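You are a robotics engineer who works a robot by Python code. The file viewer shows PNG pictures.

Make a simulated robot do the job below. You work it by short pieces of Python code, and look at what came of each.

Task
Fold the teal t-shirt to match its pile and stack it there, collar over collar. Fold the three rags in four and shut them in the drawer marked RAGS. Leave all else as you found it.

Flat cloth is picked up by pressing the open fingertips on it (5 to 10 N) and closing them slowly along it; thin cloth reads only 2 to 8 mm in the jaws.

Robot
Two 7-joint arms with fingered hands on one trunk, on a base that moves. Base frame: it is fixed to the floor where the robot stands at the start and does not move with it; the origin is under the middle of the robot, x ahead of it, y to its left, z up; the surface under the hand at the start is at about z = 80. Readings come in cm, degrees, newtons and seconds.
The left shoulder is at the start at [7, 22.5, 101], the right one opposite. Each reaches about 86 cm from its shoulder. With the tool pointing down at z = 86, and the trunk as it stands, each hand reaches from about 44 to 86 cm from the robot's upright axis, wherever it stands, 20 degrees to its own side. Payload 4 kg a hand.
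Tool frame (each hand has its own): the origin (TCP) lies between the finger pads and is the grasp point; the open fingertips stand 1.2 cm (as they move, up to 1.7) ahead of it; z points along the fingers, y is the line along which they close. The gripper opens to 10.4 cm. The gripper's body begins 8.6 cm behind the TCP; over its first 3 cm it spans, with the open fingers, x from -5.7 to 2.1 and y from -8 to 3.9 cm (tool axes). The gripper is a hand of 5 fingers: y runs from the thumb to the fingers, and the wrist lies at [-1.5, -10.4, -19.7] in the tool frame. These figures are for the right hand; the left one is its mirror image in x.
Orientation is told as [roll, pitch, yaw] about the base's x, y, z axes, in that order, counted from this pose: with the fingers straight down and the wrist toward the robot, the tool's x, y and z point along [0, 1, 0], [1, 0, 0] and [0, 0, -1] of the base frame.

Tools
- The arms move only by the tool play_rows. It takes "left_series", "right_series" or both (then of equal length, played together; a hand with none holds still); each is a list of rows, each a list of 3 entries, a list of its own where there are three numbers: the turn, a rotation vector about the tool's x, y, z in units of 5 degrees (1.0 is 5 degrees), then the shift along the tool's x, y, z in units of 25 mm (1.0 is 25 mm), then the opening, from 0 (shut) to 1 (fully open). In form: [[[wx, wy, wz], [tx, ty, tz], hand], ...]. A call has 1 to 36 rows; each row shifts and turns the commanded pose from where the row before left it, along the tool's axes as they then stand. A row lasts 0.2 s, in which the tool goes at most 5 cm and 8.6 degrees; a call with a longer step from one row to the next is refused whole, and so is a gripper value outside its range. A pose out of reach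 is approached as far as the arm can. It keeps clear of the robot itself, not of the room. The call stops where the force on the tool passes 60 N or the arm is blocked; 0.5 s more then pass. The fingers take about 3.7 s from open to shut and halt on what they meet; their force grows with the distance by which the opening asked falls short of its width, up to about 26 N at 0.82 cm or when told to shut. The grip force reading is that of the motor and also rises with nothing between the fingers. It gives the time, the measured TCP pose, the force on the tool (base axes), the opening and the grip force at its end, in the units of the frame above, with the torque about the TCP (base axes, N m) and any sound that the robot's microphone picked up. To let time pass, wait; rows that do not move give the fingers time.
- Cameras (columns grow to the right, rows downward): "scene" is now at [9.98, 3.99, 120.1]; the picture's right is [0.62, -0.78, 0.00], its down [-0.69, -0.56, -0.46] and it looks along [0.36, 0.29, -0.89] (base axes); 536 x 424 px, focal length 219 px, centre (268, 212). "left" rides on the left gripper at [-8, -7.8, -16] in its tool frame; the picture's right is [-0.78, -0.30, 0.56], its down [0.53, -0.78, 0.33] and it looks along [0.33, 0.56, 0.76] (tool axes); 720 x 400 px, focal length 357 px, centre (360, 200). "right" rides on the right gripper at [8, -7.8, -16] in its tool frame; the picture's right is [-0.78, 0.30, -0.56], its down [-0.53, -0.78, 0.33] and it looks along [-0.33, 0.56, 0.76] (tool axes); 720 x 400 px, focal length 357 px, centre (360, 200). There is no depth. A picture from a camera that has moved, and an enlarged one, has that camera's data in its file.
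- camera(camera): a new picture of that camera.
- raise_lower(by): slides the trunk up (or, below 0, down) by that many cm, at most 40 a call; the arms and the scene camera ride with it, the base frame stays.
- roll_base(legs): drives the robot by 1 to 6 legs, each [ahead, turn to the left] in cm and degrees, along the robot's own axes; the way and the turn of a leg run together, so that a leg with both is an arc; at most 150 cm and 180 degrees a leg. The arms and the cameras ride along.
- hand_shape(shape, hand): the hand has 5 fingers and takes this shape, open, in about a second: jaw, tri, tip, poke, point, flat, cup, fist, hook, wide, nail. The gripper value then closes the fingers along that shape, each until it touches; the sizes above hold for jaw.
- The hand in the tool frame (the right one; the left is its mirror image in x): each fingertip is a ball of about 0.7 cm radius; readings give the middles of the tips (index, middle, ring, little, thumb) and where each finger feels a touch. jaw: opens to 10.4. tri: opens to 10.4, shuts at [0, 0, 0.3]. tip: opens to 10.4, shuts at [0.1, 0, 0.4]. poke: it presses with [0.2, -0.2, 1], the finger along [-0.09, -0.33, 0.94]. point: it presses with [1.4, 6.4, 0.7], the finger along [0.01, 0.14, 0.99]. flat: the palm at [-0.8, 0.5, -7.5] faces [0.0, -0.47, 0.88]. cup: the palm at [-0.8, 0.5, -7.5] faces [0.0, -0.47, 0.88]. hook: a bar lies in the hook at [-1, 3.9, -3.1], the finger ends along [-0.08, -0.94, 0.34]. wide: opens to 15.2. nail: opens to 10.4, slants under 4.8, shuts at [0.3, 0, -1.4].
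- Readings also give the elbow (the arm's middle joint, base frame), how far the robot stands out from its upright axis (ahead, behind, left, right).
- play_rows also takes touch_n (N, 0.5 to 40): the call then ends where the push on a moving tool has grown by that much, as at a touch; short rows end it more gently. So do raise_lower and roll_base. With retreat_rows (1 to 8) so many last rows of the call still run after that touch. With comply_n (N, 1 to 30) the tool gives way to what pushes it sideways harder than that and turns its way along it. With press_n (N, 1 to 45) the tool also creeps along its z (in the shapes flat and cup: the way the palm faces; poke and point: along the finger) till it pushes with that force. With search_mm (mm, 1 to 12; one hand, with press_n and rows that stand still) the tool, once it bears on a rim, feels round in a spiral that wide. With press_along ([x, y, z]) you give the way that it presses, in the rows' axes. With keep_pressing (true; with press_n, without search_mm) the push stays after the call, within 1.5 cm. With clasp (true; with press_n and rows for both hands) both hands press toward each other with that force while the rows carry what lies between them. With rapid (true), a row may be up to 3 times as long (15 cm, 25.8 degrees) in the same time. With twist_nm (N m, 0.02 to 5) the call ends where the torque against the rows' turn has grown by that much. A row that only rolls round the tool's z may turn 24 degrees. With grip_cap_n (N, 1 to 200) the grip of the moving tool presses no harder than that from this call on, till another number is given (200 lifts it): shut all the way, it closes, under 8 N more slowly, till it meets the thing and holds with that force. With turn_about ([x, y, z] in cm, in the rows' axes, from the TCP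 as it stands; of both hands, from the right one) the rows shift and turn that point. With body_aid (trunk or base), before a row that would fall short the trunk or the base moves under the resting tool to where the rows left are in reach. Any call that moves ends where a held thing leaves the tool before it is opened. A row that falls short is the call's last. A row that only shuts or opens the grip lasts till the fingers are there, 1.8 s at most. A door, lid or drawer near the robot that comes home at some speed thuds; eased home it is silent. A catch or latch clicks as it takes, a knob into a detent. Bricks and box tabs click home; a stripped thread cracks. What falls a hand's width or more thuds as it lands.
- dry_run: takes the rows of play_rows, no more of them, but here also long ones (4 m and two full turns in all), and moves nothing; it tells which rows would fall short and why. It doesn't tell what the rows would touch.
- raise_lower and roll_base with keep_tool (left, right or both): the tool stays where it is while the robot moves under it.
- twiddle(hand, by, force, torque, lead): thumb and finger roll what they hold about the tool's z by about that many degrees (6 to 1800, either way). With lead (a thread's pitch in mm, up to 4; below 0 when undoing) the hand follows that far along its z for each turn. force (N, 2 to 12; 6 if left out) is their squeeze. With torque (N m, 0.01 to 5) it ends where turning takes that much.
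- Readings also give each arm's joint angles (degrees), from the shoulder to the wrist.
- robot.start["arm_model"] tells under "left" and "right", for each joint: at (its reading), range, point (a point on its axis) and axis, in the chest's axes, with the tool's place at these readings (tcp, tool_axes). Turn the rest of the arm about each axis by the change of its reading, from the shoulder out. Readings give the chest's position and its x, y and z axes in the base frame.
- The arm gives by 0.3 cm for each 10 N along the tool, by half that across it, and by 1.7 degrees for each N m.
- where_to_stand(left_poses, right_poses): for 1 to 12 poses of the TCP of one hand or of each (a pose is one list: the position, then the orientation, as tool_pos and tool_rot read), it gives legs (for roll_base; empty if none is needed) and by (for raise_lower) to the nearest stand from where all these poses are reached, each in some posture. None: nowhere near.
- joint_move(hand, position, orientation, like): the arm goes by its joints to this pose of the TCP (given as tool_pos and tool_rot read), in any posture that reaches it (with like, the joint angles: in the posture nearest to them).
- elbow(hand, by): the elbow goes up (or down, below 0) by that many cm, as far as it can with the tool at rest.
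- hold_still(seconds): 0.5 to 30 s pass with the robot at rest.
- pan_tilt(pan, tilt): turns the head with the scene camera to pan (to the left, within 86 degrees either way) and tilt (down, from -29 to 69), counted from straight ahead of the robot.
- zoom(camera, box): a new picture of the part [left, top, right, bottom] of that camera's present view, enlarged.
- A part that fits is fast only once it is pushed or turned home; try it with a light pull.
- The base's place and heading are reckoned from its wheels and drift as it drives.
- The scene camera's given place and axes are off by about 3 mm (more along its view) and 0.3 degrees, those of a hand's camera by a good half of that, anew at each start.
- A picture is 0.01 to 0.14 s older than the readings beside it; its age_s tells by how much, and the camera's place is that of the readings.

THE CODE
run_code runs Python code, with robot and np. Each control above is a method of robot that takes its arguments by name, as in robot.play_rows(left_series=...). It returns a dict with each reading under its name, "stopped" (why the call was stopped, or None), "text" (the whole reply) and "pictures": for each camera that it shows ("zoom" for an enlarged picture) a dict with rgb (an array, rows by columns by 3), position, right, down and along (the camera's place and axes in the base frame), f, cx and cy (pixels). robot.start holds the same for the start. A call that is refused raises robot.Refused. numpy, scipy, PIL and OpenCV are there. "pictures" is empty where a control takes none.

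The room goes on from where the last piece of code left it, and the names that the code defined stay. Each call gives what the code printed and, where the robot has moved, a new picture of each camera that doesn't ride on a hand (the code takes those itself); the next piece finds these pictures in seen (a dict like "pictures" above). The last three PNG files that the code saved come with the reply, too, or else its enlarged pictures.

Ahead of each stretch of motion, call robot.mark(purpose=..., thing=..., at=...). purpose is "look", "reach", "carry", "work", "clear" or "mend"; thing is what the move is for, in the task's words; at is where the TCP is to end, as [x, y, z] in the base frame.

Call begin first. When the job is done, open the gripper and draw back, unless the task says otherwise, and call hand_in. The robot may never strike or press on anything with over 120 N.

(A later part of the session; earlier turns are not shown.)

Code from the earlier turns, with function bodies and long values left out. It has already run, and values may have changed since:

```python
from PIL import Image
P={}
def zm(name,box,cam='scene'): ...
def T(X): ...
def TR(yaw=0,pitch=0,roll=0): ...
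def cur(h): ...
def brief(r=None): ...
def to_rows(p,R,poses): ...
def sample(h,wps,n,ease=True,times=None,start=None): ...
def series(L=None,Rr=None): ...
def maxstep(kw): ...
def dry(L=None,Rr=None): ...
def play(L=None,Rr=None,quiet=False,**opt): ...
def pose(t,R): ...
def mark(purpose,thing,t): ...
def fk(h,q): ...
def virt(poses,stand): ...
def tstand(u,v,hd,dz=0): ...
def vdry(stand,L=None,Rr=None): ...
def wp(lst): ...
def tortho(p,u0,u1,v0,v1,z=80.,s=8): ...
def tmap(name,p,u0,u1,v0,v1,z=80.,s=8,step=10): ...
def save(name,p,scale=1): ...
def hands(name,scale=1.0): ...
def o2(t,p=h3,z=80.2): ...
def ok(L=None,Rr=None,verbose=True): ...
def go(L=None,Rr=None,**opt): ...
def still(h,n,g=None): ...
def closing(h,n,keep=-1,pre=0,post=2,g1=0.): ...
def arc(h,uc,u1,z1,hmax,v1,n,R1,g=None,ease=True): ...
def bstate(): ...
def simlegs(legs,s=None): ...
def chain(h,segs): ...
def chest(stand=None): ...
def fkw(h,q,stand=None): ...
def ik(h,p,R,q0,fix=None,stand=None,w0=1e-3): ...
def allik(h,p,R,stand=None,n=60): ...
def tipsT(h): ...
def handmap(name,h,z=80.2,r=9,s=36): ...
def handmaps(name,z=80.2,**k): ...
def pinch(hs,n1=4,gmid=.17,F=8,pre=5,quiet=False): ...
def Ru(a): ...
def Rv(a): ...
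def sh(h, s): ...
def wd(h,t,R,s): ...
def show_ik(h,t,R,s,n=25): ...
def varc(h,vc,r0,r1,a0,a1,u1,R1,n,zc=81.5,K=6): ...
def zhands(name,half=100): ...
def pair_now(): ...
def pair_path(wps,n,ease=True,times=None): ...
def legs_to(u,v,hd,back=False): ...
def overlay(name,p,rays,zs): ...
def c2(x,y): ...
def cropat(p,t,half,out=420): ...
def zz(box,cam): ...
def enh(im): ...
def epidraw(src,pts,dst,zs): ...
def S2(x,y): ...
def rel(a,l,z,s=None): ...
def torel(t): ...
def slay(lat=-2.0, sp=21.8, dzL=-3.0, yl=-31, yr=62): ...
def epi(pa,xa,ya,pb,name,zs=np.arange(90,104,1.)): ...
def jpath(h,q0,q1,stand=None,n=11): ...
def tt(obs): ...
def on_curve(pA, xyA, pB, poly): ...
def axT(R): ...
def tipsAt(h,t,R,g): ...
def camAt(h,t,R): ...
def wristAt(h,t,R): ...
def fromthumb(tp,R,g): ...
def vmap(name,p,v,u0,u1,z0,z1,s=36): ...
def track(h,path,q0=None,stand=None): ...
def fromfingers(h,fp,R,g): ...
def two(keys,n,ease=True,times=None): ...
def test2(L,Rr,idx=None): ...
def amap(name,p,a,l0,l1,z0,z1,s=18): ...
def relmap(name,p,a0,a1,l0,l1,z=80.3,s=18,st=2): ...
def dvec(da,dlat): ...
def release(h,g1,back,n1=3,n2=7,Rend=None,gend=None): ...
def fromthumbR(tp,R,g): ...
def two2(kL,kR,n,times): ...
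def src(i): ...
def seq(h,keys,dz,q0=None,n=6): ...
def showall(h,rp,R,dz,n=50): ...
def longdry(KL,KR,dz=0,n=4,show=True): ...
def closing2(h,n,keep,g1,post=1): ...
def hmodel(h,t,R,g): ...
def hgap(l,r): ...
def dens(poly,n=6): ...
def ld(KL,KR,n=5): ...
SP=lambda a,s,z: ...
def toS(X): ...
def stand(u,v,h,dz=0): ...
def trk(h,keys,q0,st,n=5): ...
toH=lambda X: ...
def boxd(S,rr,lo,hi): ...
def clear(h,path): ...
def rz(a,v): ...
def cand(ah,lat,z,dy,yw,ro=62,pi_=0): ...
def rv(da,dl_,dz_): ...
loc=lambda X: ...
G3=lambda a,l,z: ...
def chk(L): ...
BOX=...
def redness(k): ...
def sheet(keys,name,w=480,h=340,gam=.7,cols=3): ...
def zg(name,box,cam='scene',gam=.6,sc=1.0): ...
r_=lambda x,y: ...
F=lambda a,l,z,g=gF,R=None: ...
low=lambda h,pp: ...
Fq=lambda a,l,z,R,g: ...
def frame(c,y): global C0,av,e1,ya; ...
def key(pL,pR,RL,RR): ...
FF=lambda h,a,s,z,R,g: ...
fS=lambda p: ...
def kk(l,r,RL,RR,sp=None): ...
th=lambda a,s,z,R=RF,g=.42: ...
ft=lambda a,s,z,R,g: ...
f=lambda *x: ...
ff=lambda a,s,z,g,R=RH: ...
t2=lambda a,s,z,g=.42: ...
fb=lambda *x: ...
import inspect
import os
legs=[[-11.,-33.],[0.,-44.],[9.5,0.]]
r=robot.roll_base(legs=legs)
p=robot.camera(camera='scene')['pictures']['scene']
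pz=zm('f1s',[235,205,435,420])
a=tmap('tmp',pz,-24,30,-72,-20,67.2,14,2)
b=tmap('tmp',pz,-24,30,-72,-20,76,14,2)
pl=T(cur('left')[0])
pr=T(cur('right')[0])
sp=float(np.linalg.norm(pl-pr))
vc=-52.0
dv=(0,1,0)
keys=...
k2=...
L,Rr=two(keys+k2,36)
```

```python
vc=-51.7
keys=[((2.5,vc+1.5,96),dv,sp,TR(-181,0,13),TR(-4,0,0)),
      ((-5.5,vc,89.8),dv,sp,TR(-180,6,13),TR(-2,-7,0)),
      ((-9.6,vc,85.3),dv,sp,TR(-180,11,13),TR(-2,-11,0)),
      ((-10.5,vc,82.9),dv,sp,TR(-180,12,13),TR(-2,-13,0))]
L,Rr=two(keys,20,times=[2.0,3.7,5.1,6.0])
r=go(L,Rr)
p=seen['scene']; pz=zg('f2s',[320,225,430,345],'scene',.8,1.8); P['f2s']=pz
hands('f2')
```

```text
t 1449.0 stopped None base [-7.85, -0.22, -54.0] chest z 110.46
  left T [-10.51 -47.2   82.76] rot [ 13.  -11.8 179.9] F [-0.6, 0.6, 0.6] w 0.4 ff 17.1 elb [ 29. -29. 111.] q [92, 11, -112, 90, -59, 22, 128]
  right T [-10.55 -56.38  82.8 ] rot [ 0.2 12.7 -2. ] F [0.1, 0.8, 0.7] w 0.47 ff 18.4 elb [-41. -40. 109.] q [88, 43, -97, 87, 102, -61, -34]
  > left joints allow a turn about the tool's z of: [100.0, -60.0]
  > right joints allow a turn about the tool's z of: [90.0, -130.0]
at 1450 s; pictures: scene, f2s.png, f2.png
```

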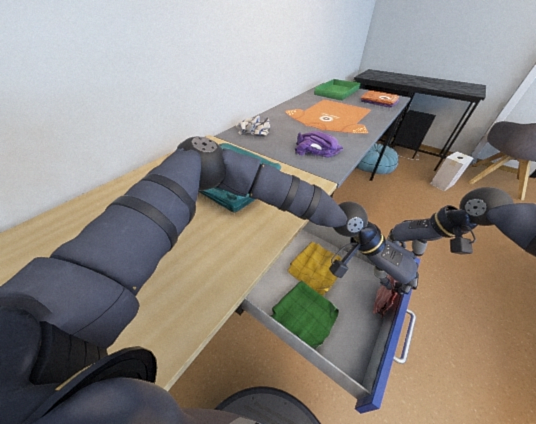

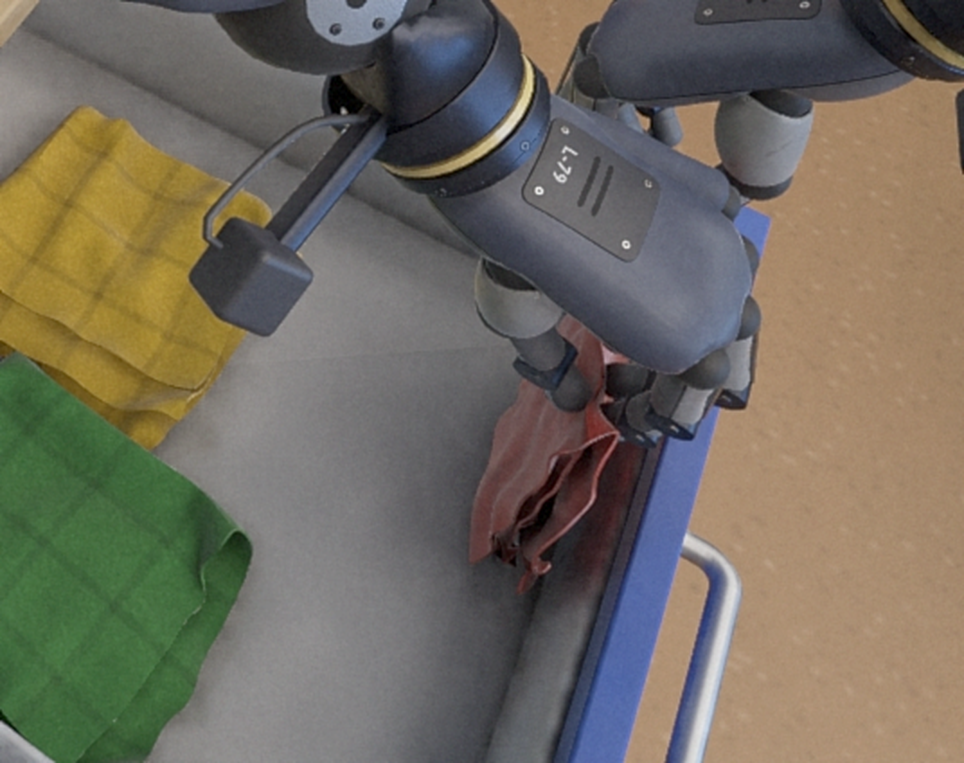

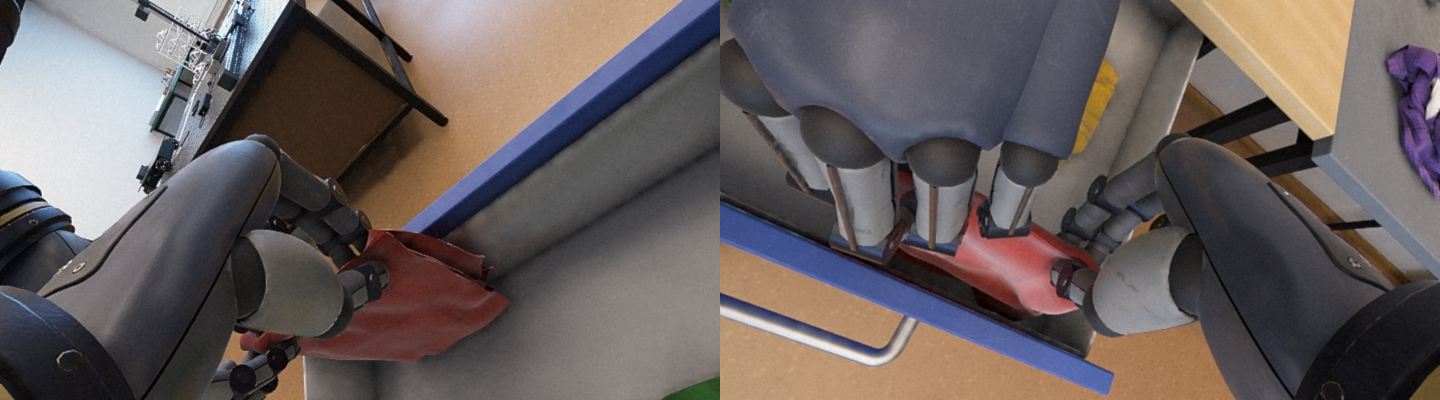

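```python
k2=[((-8.3,vc,80.3),dv,sp,TR(-180,11,13),TR(-2,-14,0)),
    ((-5.5,vc,77.3),dv,sp,TR(-180,5,13),TR(-2,-13,0)),
    ((-2.5,vc,73.7),dv,sp,TR(-180,-5,13),TR(-2,-10,0)),
    ((0.3,vc,70.2),dv,sp,TR(-180,-14,14),TR(-2,-4,0))]
L,Rr=two(k2,18,times=[1.1,2.4,3.9,5.3])
print(test2(L,Rr),clear('left',L),clear('right',Rr),min(hgap((T(a[0]),a[1],0),(T(b[0]),b[1],0))[0] for a,b in zip(L,Rr)))
r=go(L,Rr)
pz=zg('f3s',[300,230,410,350],'scene',.8,1.8); P['f3s']=pz
hands('f3')
```

```text
left [[89, 14, -112, 90, -60, 22, 125], [92, 11, -121, 88, -64, 22, 129], [95, 6, -130, 86, -69, 21, 135], [96, 3, -135, 85, -72, 20, 140]] elb z [109, 110, 112, 112] maxerr 0.0
right [[86, 38, -98, 84, 100, -58, -32], [81, 32, -99, 78, 99, -53, -32], [75, 29, -98, 73, 99, -47, -36], [72, 27, -96, 70, 101, -44, -40]] elb z [108, 105, 102, 100] maxerr 0.0
True {'table': 11.7, 'lwall': 9.7, 'rwall': 11.6, 'front': 4.5, 'floor': 1.8} {'table': 13.5, 'lwall': 21.0, 'rwall': 1.2, 'front': 4.6, 'floor': 2.0} 1.6
t 1453.6 stopped None base [-7.85, -0.22, -54.0] chest z 110.93
  left T [  0.36 -47.    70.21] rot [  13.8   14.  -179.9] F [0.8, -0.1, 0.2] w 0.4 ff 17.2 elb [ 27. -30. 109.] q [89, 8, -124, 85, -85, 30, 144]
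  right T [  0.28 -56.25  70.04] rot [ 0.1  4.3 -1.9] F [-0.1, 1.3, 1.1] w 0.47 ff 18.3 elb [-33. -41. 101.] q [72, 27, -96, 69, 101, -43, -41]
  > left joints allow a turn about the tool's z of: [60.0, 0.0]
  > right joints allow a turn about the tool's z of: [10.0, -50.0]
at 1454 s; pictures: scene, f3s.png, f3.png
```

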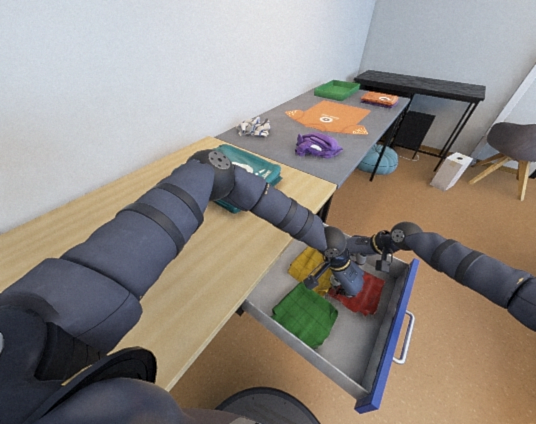

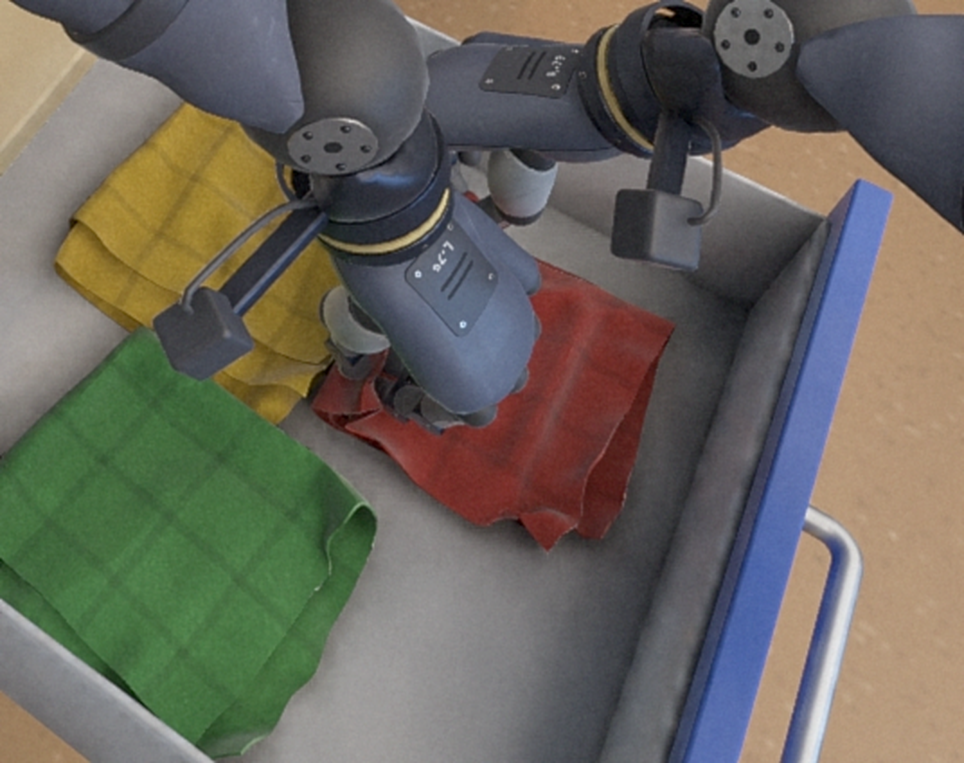

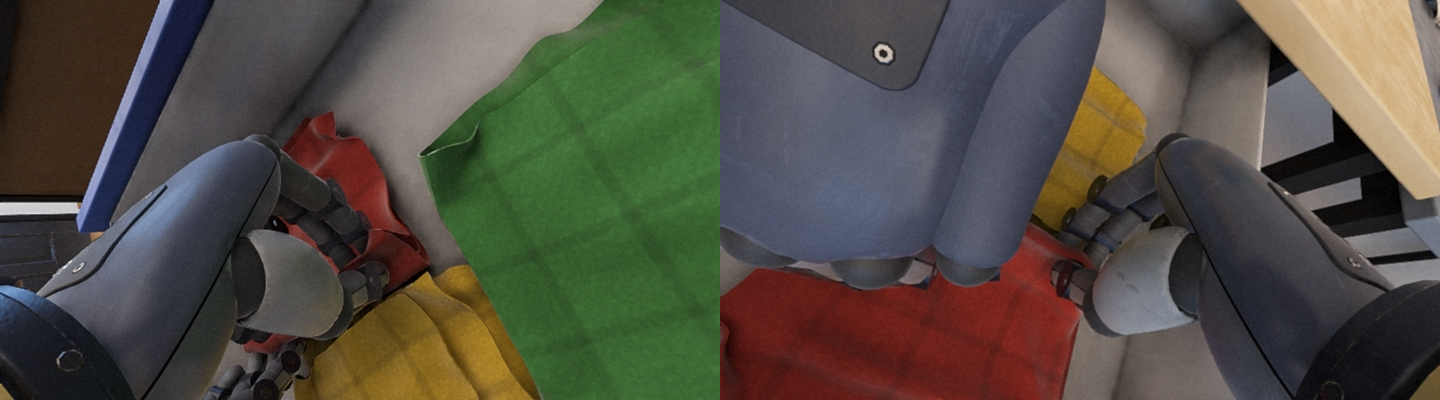

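```python
print(tipsT('left').round(1),tipsT('right').round(1))
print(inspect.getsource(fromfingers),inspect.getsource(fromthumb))
zg('f3l',[260,90,480,330],'left',.7,1.5)
z=zz([325,270,395,325],'scene')
a=tmap('tmp',z,-16,10,-64,-40,68,30,2); Image.fromarray((255*(a/255.)**.75).astype(np.uint8)).save('f3m.png'); os.remove('tmp.png')
print(robot.start['arm_model']['left'][4]['range'] if isinstance(robot.start['arm_model']['left'],list) else [j['range'] for j in robot.start['arm_model']['left']['joints']])
```

```text
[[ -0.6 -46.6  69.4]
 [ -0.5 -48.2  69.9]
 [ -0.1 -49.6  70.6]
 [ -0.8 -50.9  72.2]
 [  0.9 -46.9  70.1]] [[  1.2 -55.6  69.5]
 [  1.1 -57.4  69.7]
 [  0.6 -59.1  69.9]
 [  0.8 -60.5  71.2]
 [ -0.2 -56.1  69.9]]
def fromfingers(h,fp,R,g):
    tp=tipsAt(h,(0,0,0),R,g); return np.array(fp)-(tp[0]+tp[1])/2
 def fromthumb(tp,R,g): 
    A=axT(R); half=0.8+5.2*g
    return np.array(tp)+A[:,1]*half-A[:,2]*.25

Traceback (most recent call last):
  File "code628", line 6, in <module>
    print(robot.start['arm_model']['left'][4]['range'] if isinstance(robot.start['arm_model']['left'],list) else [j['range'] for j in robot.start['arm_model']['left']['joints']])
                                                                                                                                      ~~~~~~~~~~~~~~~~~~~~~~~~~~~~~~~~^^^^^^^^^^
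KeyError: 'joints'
at 1454 s; pictures: f3l.png, f3m.png
```

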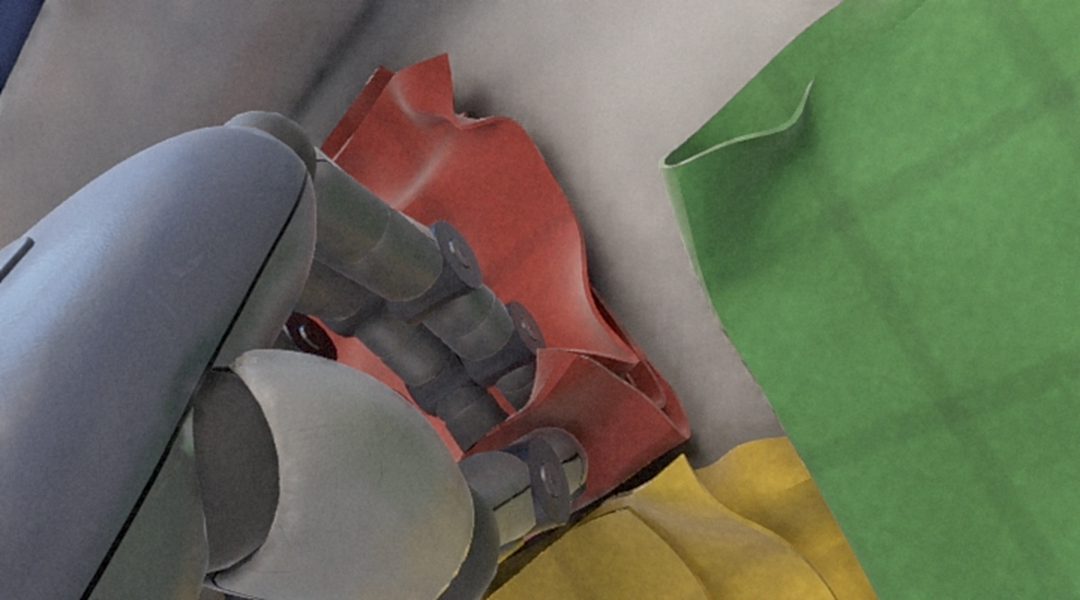

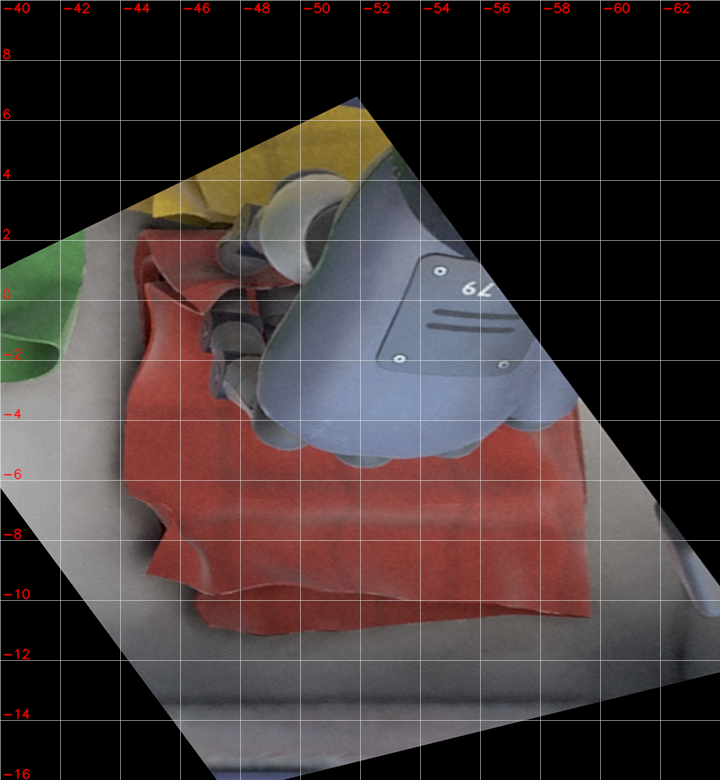

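```python
fl=tipsT('left')[:2].mean(0)+[0,0,-.3]; tr0=tipsT('right')[4]+[0,0,-.5]
Rl1=TR(-180,-20,14); Rr1=TR(-2,5,0); Rr2=TR(-2,9,0); sw=1.2; gq=.17
L=chain('left',[([(fromfingers('left',fl,Rl1,gq),Rl1,gq)],6),([(fromfingers('left',fl+[sw,0,-.1],Rl1,gq),Rl1,gq)],3),([((2.0,-46.7,73.3),Rl1,gq)],3),([((3,-44.5,79.5),TR(-176,-14,13),.2),((8,-35,89),TR(-150,-4,8),.3)],11)])
Rr=chain('right',[([(fromthumb(tr0,Rr1,gq),Rr1,gq)],6),([(fromthumb(tr0+[sw,0,-.1],Rr2,gq),Rr2,gq)],3),([((1.9,-56.2,73.2),TR(-2,6,0),gq)],3),([((-0.5,-56,79.5),TR(-2,4,0),.17),((-12,-54,87),TR(-4,14,0),.1)],11)])
print(test2(L,Rr),clear('left',L),clear('right',Rr))
print([float(hgap((T(a[0]),a[1],a[2]),(T(b[0]),b[1],b[2]))[0]) for a,b in zip(L,Rr)])
print([T(a[0]).round(1).tolist() for a in L[5:9]],[T(a[0]).round(1).tolist() for a in Rr[5:9]])
print(tipsAt('left',T(L[8][0]),L[8][1],gq).round(1),tipsAt('right',T(Rr[8][0]),Rr[8][1],gq).round(1))
```

```text
left [[91, 5, -127, 84, -88, 33, 149], [95, 8, -126, 89, -87, 34, 149], [109, 23, -123, 111, -89, 32, 170], [137, 21, -147, 126, -64, 9, 172]] elb z [110, 112, 120, 132] maxerr 2.02
right [[66, 29, -90, 69, 107, -39, -50], [69, 31, -90, 73, 106, -40, -47], [77, 43, -88, 88, 108, -45, -41], [74, 60, -82, 98, 119, -46, -51]] elb z [98, 100, 105, 106] maxerr 0.0
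True {'table': 11.3, 'lwall': 9.8, 'rwall': 11.7, 'front': 8.1, 'floor': 1.4} {'table': 11.5, 'lwall': 19.8, 'rwall': 1.3, 'front': 6.6, 'floor': 1.5}
[1.5, 1.4, 1.3, 1.3, 1.2, 1.1, 1.3, 1.5, 1.6, 1.8, 1.9, 2.0, 2.7, 3.7, 5.0, 5.8, 6.0, 6.5, 7.8, 9.6, 11.9, 14.7, 17.9]
[[0.9, -47.1, 70.2], [1.3, -47.1, 70.2], [1.7, -47.1, 70.2], [2.1, -47.1, 70.1]] [[1.5, -56.2, 69.8], [1.9, -56.2, 69.8], [2.3, -56.2, 69.8], [2.7, -56.2, 69.8]]
[[  0.7 -46.6  69.1]
 [  0.6 -48.2  69.5]
 [  0.2 -49.7  70.2]
 [ -0.3 -50.8  71.9]
 [  3.7 -47.1  70.5]] [[  4.3 -55.6  69.7]
 [  4.3 -57.3  69.7]
 [  4.3 -59.   70.1]
 [  3.9 -60.5  71.5]
 [  1.  -56.1  69.3]]
at 1454 s; pictures: scene
```

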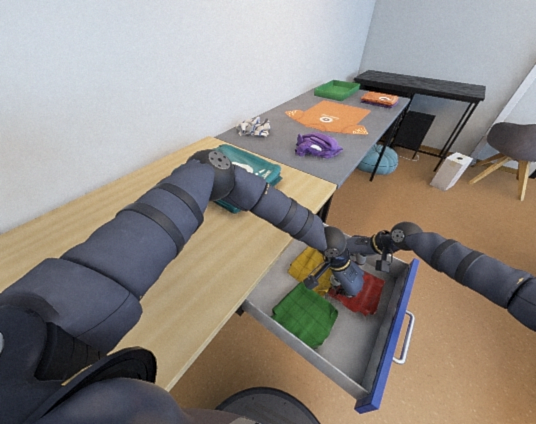

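```python
for end in [[((3.5,-46,79.5),TR(-172,-12,13),.2),((10,-43,88),TR(-150,-4,8),.35),((20,-38,94),TR(-125,4,4),.55)],[((3.5,-46,79.5),TR(-174,-10,13),.2),((10,-43,88),TR(-155,0,10),.35),((20,-38,94),TR(-135,8,6),.55)]]:
    L=chain('left',[([(fromfingers('left',fl,Rl1,gq),Rl1,gq)],6),([(fromfingers('left',fl+[sw,0,-.1],Rl1,gq),Rl1,gq)],3),([((2.0,-46.7,73.3),Rl1,gq)],3),(end,13)])
    Rr=chain('right',[([(fromthumb(tr0,Rr1,gq),Rr1,gq)],6),([(fromthumb(tr0+[sw,0,-.1],Rr2,gq),Rr2,gq)],3),([((1.9,-56.2,73.2),TR(-2,6,0),gq)],3),([((-0.5,-56,79.5),TR(-2,4,0),.17),((-16,-53,87),TR(-3,22,0),.1)],13)])
    print(test2(L,Rr,[11,15,19,24]),clear('left',L),clear('right',Rr),min(float(hgap((T(a[0]),a[1],a[2]),(T(b[0]),b[1],b[2]))[0]) for a,b in zip(L,Rr)))
```

```text
left [[95, 8, -126, 89, -87, 34, 149], [105, 22, -123, 103, -84, 32, 163], [129, 25, -143, 115, -69, 15, 172], [140, 54, -147, 122, -67, 25, 172]] elb z [112, 118, 128, 125] maxerr 3.32
right [[69, 31, -90, 73, 106, -40, -47], [76, 37, -90, 83, 106, -45, -40], [74, 50, -84, 92, 114, -44, -47], [65, 68, -74, 98, 133, -47, -68]] elb z [100, 104, 104, 105] maxerr 0.0
True {'table': 9.1, 'lwall': 9.8, 'rwall': 11.7, 'front': 8.1, 'floor': 1.4} {'table': 11.5, 'lwall': 19.8, 'rwall': 1.3, 'front': 6.6, 'floor': 1.5} 1.1
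left [[95, 8, -126, 89, -87, 34, 149], [103, 23, -121, 102, -82, 31, 155], [112, 38, -123, 114, -85, 28, 170], [140, 57, -147, 126, -76, 21, 172]] elb z [112, 116, 119, 124] maxerr 0.35
right [[69, 31, -90, 73, 106, -40, -47], [76, 37, -90, 83, 106, -45, -40], [74, 50, -84, 92, 114, -44, -47], [65, 68, -74, 98, 133, -47, -68]] elb z [100, 104, 104, 105] maxerr 0.0
True {'table': 9.0, 'lwall': 9.8, 'rwall': 11.7, 'front': 8.1, 'floor': 1.4} {'table': 11.5, 'lwall': 19.8, 'rwall': 1.3, 'front': 6.6, 'floor': 1.5} 1.1
at 1454 s; pictures: scene
```

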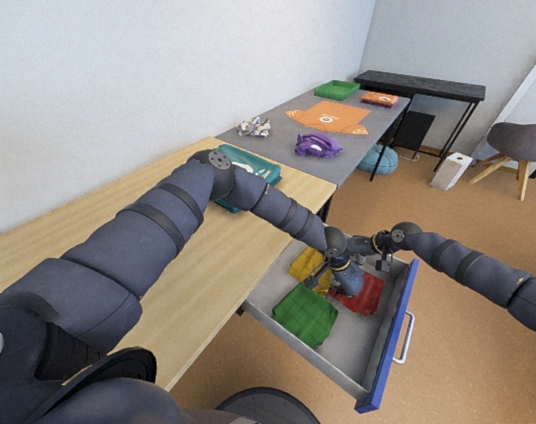

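```python
end=[((3.5,-46.5,79.5),TR(-180,-12,13),.2),((8,-45,88),TR(-180,-2,13),.35),((16,-43,97),TR(-178,4,11),.55)]
L=chain('left',[([(fromfingers('left',fl,Rl1,gq),Rl1,gq)],6),([(fromfingers('left',fl+[sw,0,-.1],Rl1,gq),Rl1,gq)],3),([((2.0,-46.7,73.3),Rl1,gq)],3),(end,13)])
print(test2(L,Rr,[11,15,19,24]),clear('left',L),min(float(hgap((T(a[0]),a[1],a[2]),(T(b[0]),b[1],b[2]))[0]) for a,b in zip(L,Rr)))
assert max(t[1] for t in track('left',L))<.3
mark('clear','red rag',(-16,-53,87))
r=go(L,Rr)
pz=zg('f4s',[260,220,420,360],'scene',.85,1.8); P['f4s']=pz
hands('f4')
```

```text
left [[95, 8, -126, 89, -87, 34, 149], [99, 22, -116, 97, -74, 38, 136], [101, 36, -108, 103, -63, 44, 125], [105, 50, -101, 102, -51, 57, 116]] elb z [112, 114, 115, 116] maxerr 0.0
right [[69, 31, -90, 73, 106, -40, -47], [76, 37, -90, 83, 106, -45, -40], [74, 50, -84, 92, 114, -44, -47], [65, 68, -74, 98, 133, -47, -68]] elb z [100, 104, 104, 105] maxerr 0.0
True {'table': 10.1, 'lwall': 9.8, 'rwall': 11.7, 'front': 8.1, 'floor': 1.4} 1.1
t 1459.2 stopped None base [-7.85, -0.22, -54.0] chest z 110.52
  left T [ 16.05 -42.98  96.94] rot [  11.    -4.2 -178.3] F [0.3, 1.1, -0.4] w 5.62 ff 0.1 elb [ 45. -15. 113.] q [96, 50, -89, 102, -57, 62, 120]
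  right T [-16.01 -53.01  87.12] rot [ -0.4 -22.2  -2.8] F [0.4, 0.0, -0.3] w 1.08 ff 0.2 elb [-53. -30. 105.] q [64, 68, -73, 99, 132, -47, -67]
  > left joints allow a turn about the tool's z of: [310.0, -30.0]
  > right joints allow a turn about the tool's z of: [30.0, -140.0]
at 1459 s; pictures: scene, f4s.png, f4.png
```

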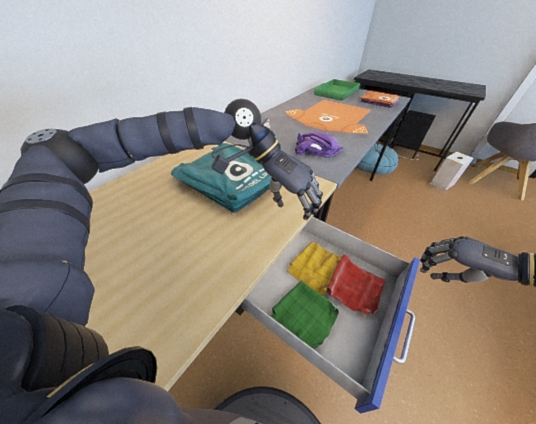

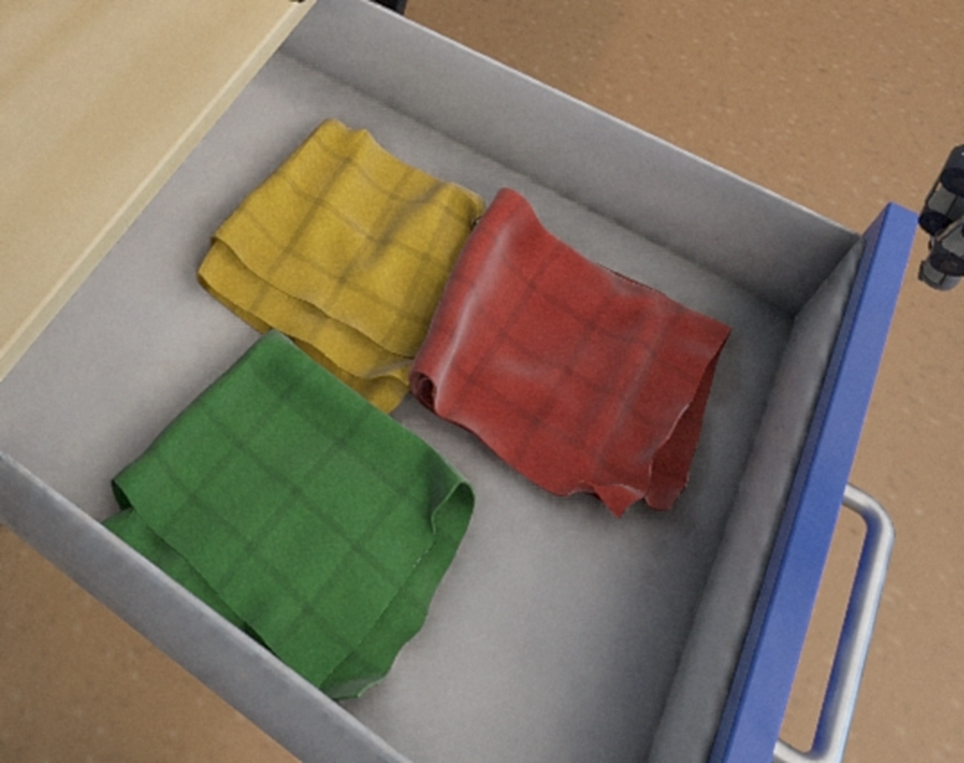

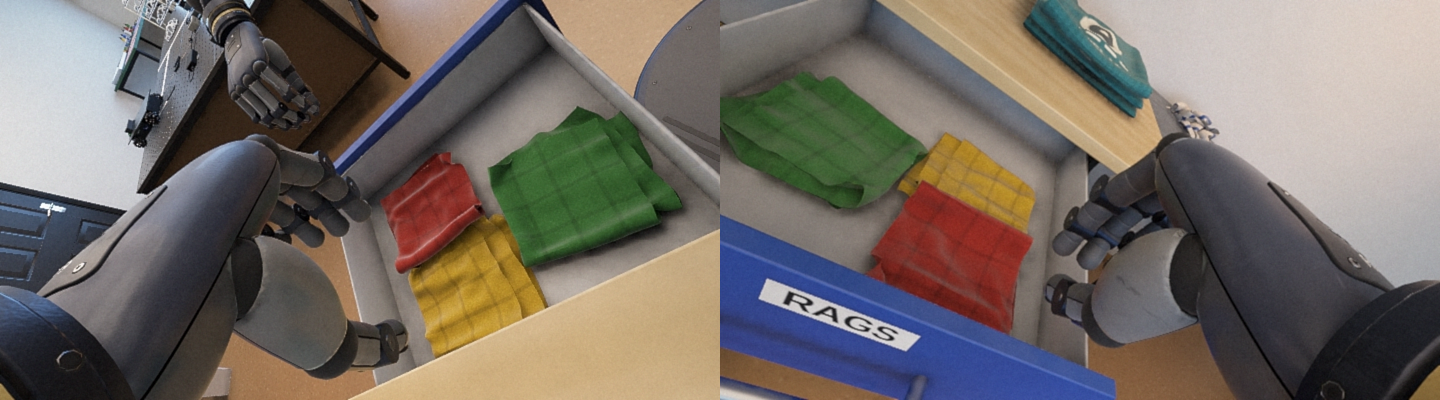

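```python
zs=zz([265,232,395,355],'scene'); P['f4z']=zs
a=tmap('tmp',zs,-16,20,-64,-24,68,26,2); os.remove('tmp.png'); Image.fromarray((255*(a/255.)**.85).astype(np.uint8)).save('f4m.png')
P['f4l']=zg('f4l',[370,90,700,370],'left',.8,1.8)
P['f4r']=zg('f4r',[0,55,330,340],'right',.75,1.8)
```

```text
at 1459 s; pictures: f4m.png, f4l.png, f4r.png
```

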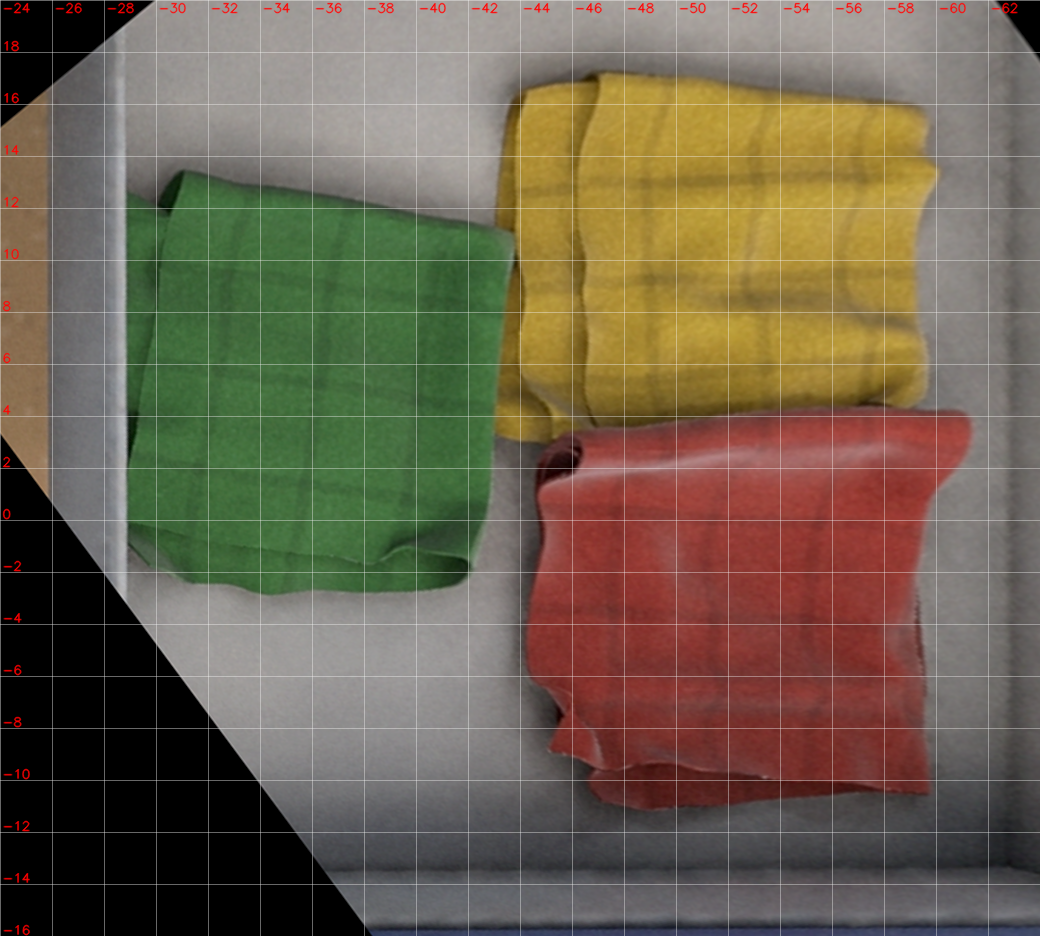

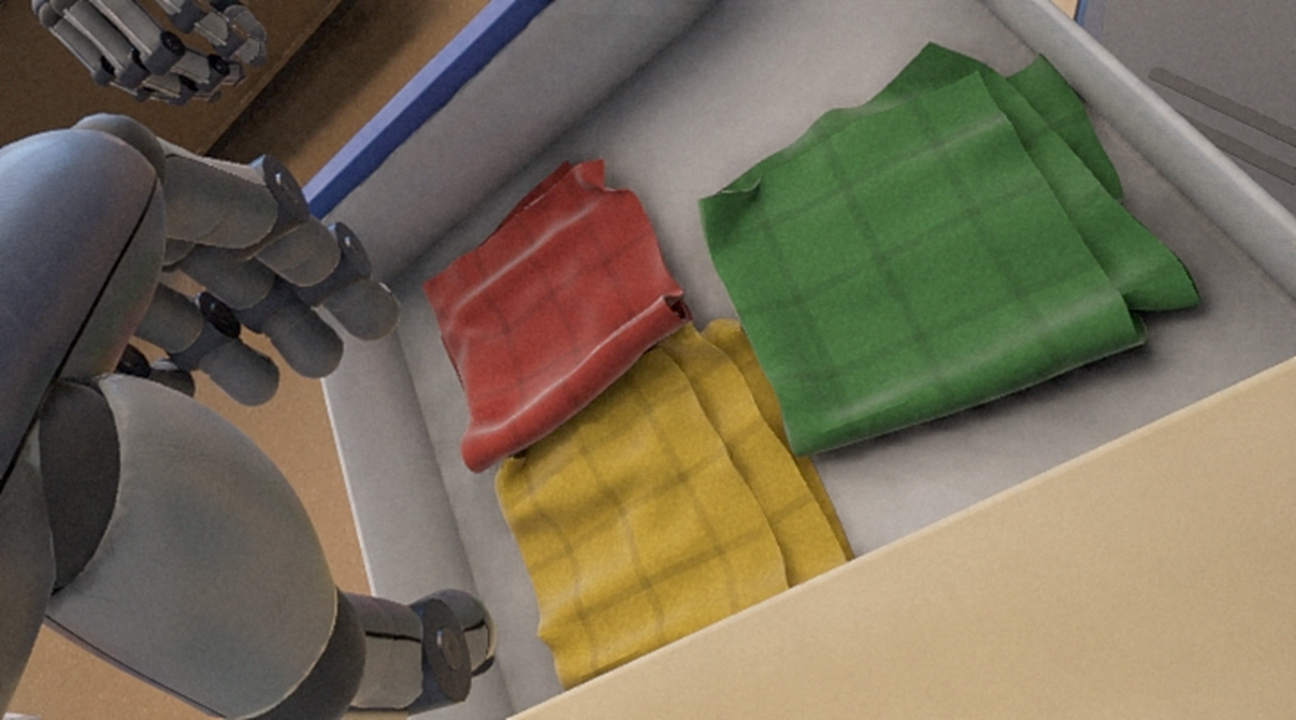

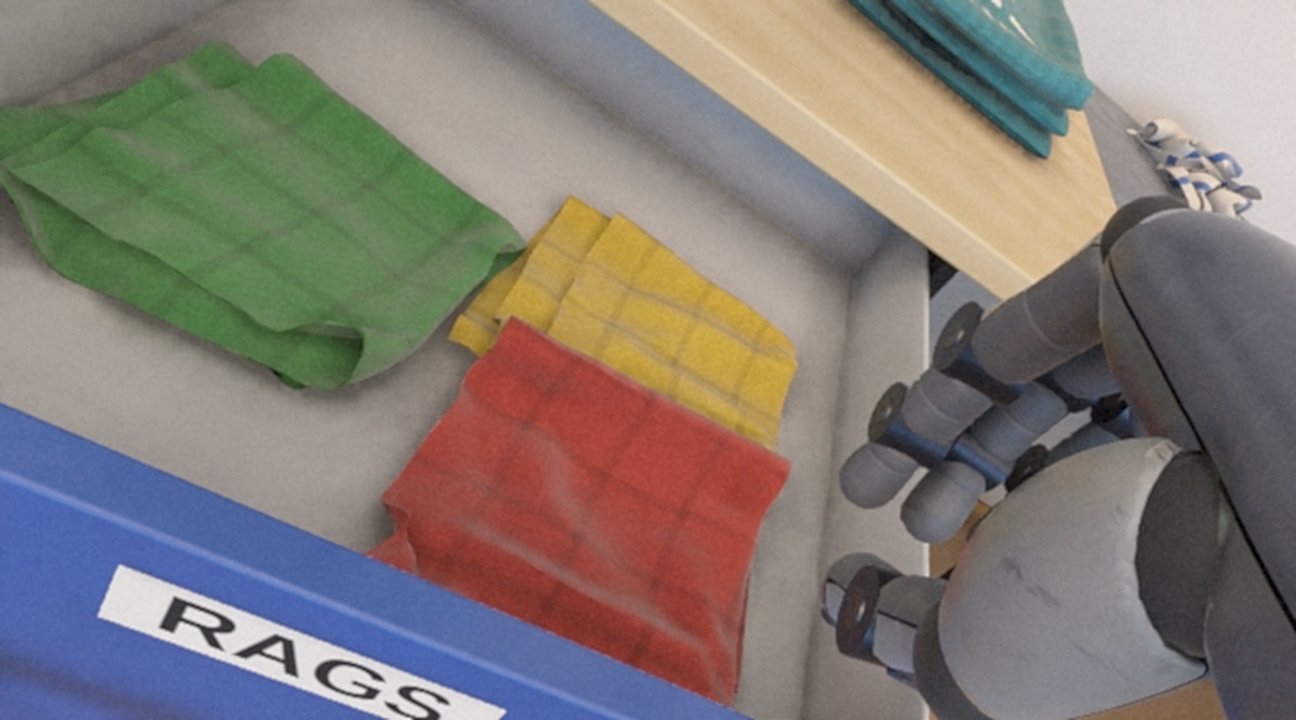

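```python
s,l,r_=P['f4s'],P['f4l'],P['f4r']; k=1.8
for nm,obs in [('red ridge hem',[(s,433/k,378/k),(l,664/k,298/k),(r_,512/k,318/k)]),('red ridge far',[(s,508/k,190/k),(l,466/k,452/k),(r_,790/k,463/k)]),('red free far',[(s,730/k,326/k),(l,424/k,284/k)]),('red L1',[(s,618/k,517/k),(l,603/k,160/k),(r_,368/k,552/k)]),('green corner',[(s,275/k,331/k),(l,795/k,452/k),(r_,526/k,245/k)]),('green loop',[(s,466/k,482/k),(l,700/k,200/k),(r_,362/k,340/k)]),('green crease hem',[(s,114/k,482/k),(l,1140/k,320/k),(r_,275/k,55/k)]),('yellow crease hem',[(s,213/k,238/k),(r_,618/k,214/k)])]:
    X=tt(obs); print(nm,X[0].round(1),np.round(X[1],0).tolist())
zg('f4y',[335,268,365,292],'scene',.7,1.6)
zg('f4x',[455,185,505,235],'left',.7,1.4)
```

```text
red ridge hem [  1.8 -44.8  70.9] [[2.0, 2.0], [2.0, 2.0], [1.0, -2.0]]
red ridge far [  3.  -59.   70.7] [[5.0, 3.0], [2.0, 4.0], [2.0, -3.0]]
red free far [-10.2 -59.   69.3] [[1.0, -1.0], [1.0, -0.0]]
red L1 [ -9.2 -44.9  68.6] [[5.0, 2.0], [2.0, 2.0], [2.0, -4.0]]
green corner [ 10.5 -43.7  67.9] [[3.0, 3.0], [3.0, 2.0], [3.0, -2.0]]
green loop [ -2.1 -41.   70.1] [[4.0, 4.0], [3.0, 1.0], [6.0, -2.0]]
green crease hem [ 12.4 -30.4  68.7] [[4.0, 8.0], [3.0, 4.0], [7.0, -2.0]]
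yellow crease hem [ 17.1 -46.7  67.9] [[-0.0, 2.0], [2.0, -0.0]]
at 1459 s; pictures: f4y.png, f4x.png
```

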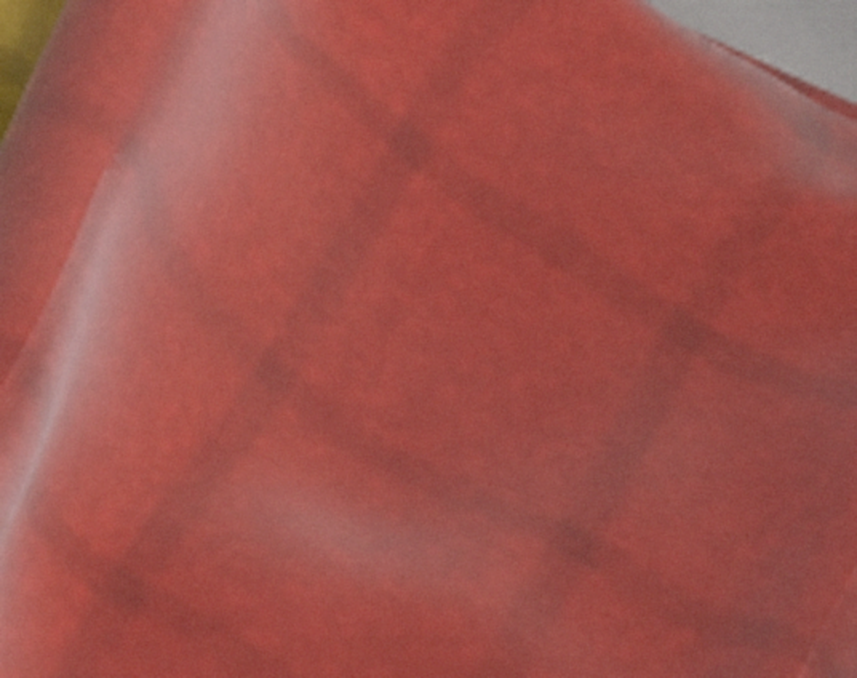

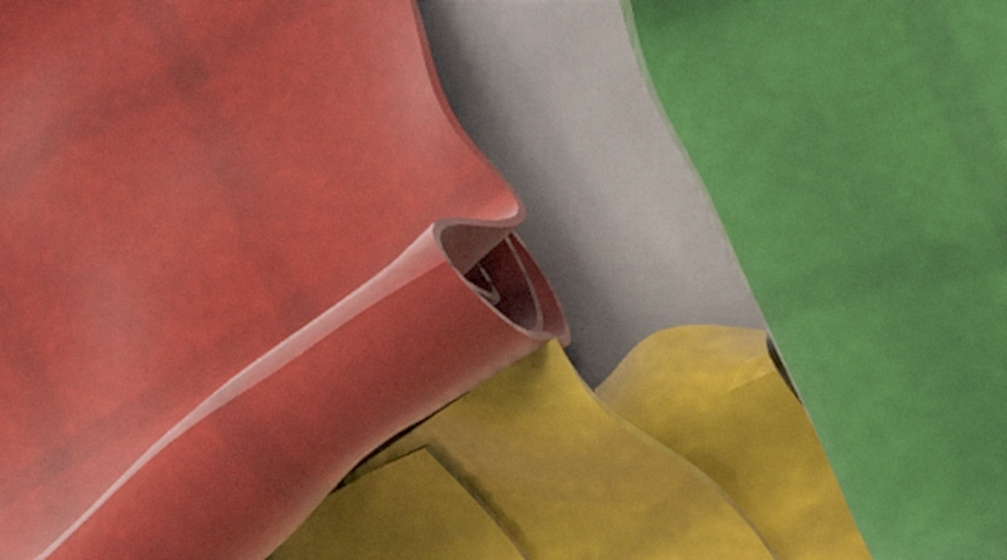

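```python
Rp=TR(-2,2,0)
Rr=sample('right',[((-7,-54.5,83),TR(-2,12,0),.03),((1.2,-55.2,76),TR(-2,4,0),0.),((2.4,-55.3,72.2),Rp,0.),((3.5,-55.3,69.6),Rp,0.)],17,times=[1.6,3.3,4.6,6.2])
print(test2(None,Rr),clear('right',Rr))
mark('work','red rag',(3.5,-55.3,69.2))
r=go(None,Rr,quiet=True)
r=play(None,still('right',4),press_n=5)
print(tipsT('right').round(1))
zg('f5l',[370,130,560,310],'left',.75,1.6)
pz=zg('f5s',[300,235,400,325],'scene',.8,1.6)
```

```text
right [[72, 52, -83, 94, 114, -45, -49], [73, 33, -91, 80, 102, -42, -38], [69, 28, -92, 73, 101, -40, -41], [68, 26, -92, 70, 101, -39, -42]] elb z [103, 102, 99, 98] maxerr 0.0
True {'table': 10.8, 'lwall': 19.4, 'rwall': 2.3, 'front': 6.6, 'floor': 1.5}
t 1464.2 stopped None base [-7.85, -0.22, -54.0] chest z 110.55
  left T [ 16.02 -42.94  96.94] rot [  11.    -4.2 -178.3] F [0.0, -0.4, 0.1] w 5.62 ff 0.0 elb [ 45. -15. 113.] q [96, 50, -89, 102, -57, 62, 120]
  right T [  3.47 -55.26  69.09] rot [ 0.3 -1.8 -1.9] F [1.3, 0.2, 1.1] w 0.0 ff 17.7 elb [-32. -41.  99.] q [68, 25, -93, 69, 102, -39, -44]
  > left_mean force: [-0.12, -0.35, 0.1]
  > right_mean force: [0.32, 0.03, 1.46]
  > right joints allow a turn about the tool's z of: [10.0, -50.0]
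[[  3.6 -54.6  68.8]
 [  3.8 -56.5  68.7]
 [  3.2 -58.   69.2]
 [  3.5 -59.6  70.4]
 [  4.1 -55.4  69.2]]
at 1464 s; pictures: scene, f5l.png, f5s.png
```

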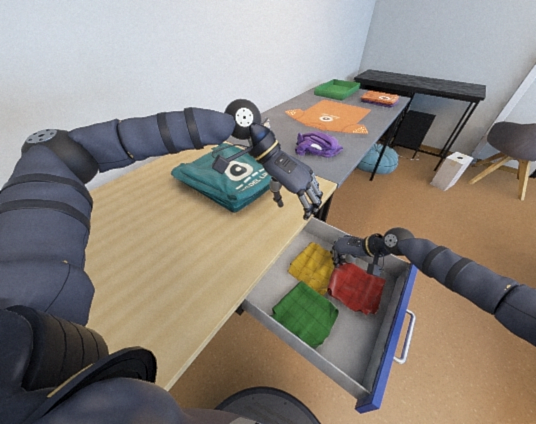

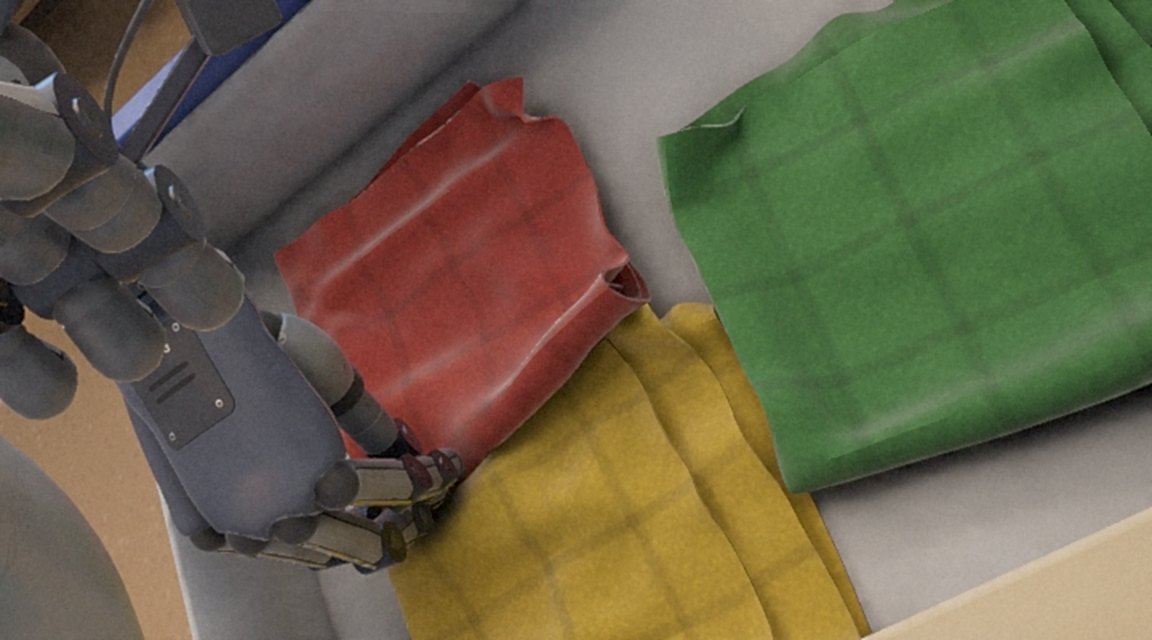

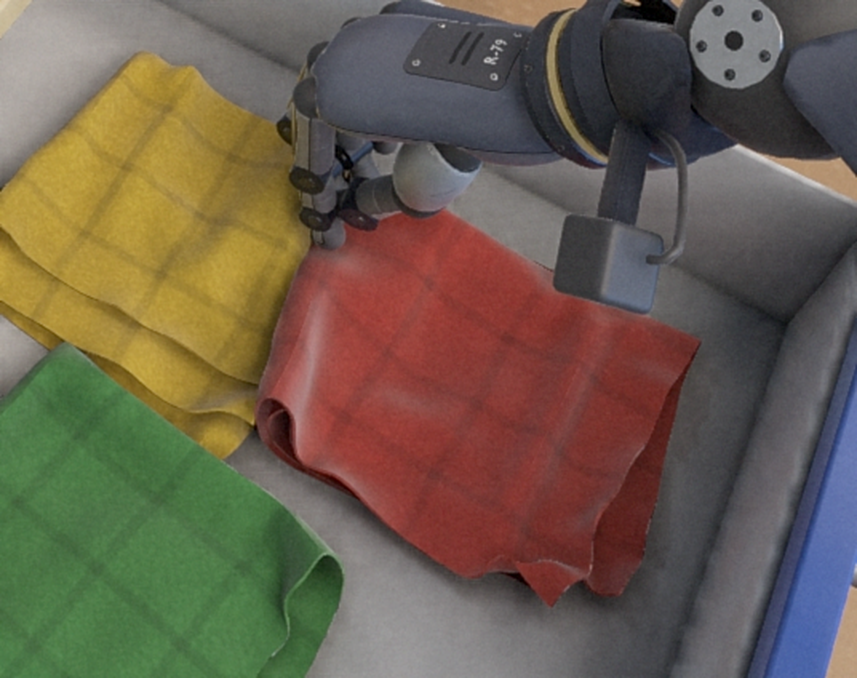

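```python
r=play(None,still('right',3),press_n=5)
p0=T(cur('right')[0])
Rr=sample('right',[((p0[0]-.2,p0[1],72.8),Rp,0.),((2.3,-51,74.2),Rp,0.),((1.7,-46.6,73.2),Rp,0.)],9,times=[1,2,3])
mark('work','red rag',(2.8,-46.4,69.0))
r=go(None,Rr)
zg('f6l',[370,130,560,310],'left',.75,1.6)
pz=zg('f6s',[300,235,400,325],'scene',.8,1.6)
```

```text
t 1465.2 stopped None base [-7.85, -0.22, -54.0] chest z 110.55
  left T [ 16.01 -42.92  96.95] rot [  11.    -4.2 -178.3] F [0.0, -0.4, 0.1] w 5.62 ff 0.0 elb [ 45. -15. 113.] q [96, 50, -89, 102, -57, 62, 120]
  right T [  3.5  -55.29  68.83] rot [ 0.2 -1.9 -1.9] F [0.2, -0.2, 1.8] w 0.0 ff 17.4 elb [-32. -41.  99.] q [68, 25, -93, 68, 103, -39, -44]
  > left_mean force: [-0.07, -0.34, 0.11]
  > right_mean force: [0.53, 0.04, 1.27]
  > right joints allow a turn about the tool's z of: [10.0, -50.0]
t 1467.5 stopped None base [-7.85, -0.22, -54.0] chest z 110.6
  left T [ 16.01 -42.95  96.93] rot [  11.    -4.2 -178.3] F [0.0, -0.4, 0.3] w 5.62 ff 0.1 elb [ 45. -15. 113.] q [96, 50, -89, 102, -57, 62, 120]
  right T [  1.69 -46.58  73.22] rot [ 0.1 -1.8 -2. ] F [0.7, -0.7, 1.4] w 0.01 ff 2.4 elb [-38. -40. 102.] q [74, 36, -100, 97, 84, -34, -15]
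  > right joints allow a turn about the tool's z of: [0.0, -160.0]
at 1467 s; pictures: scene, f6l.png, f6s.png
```

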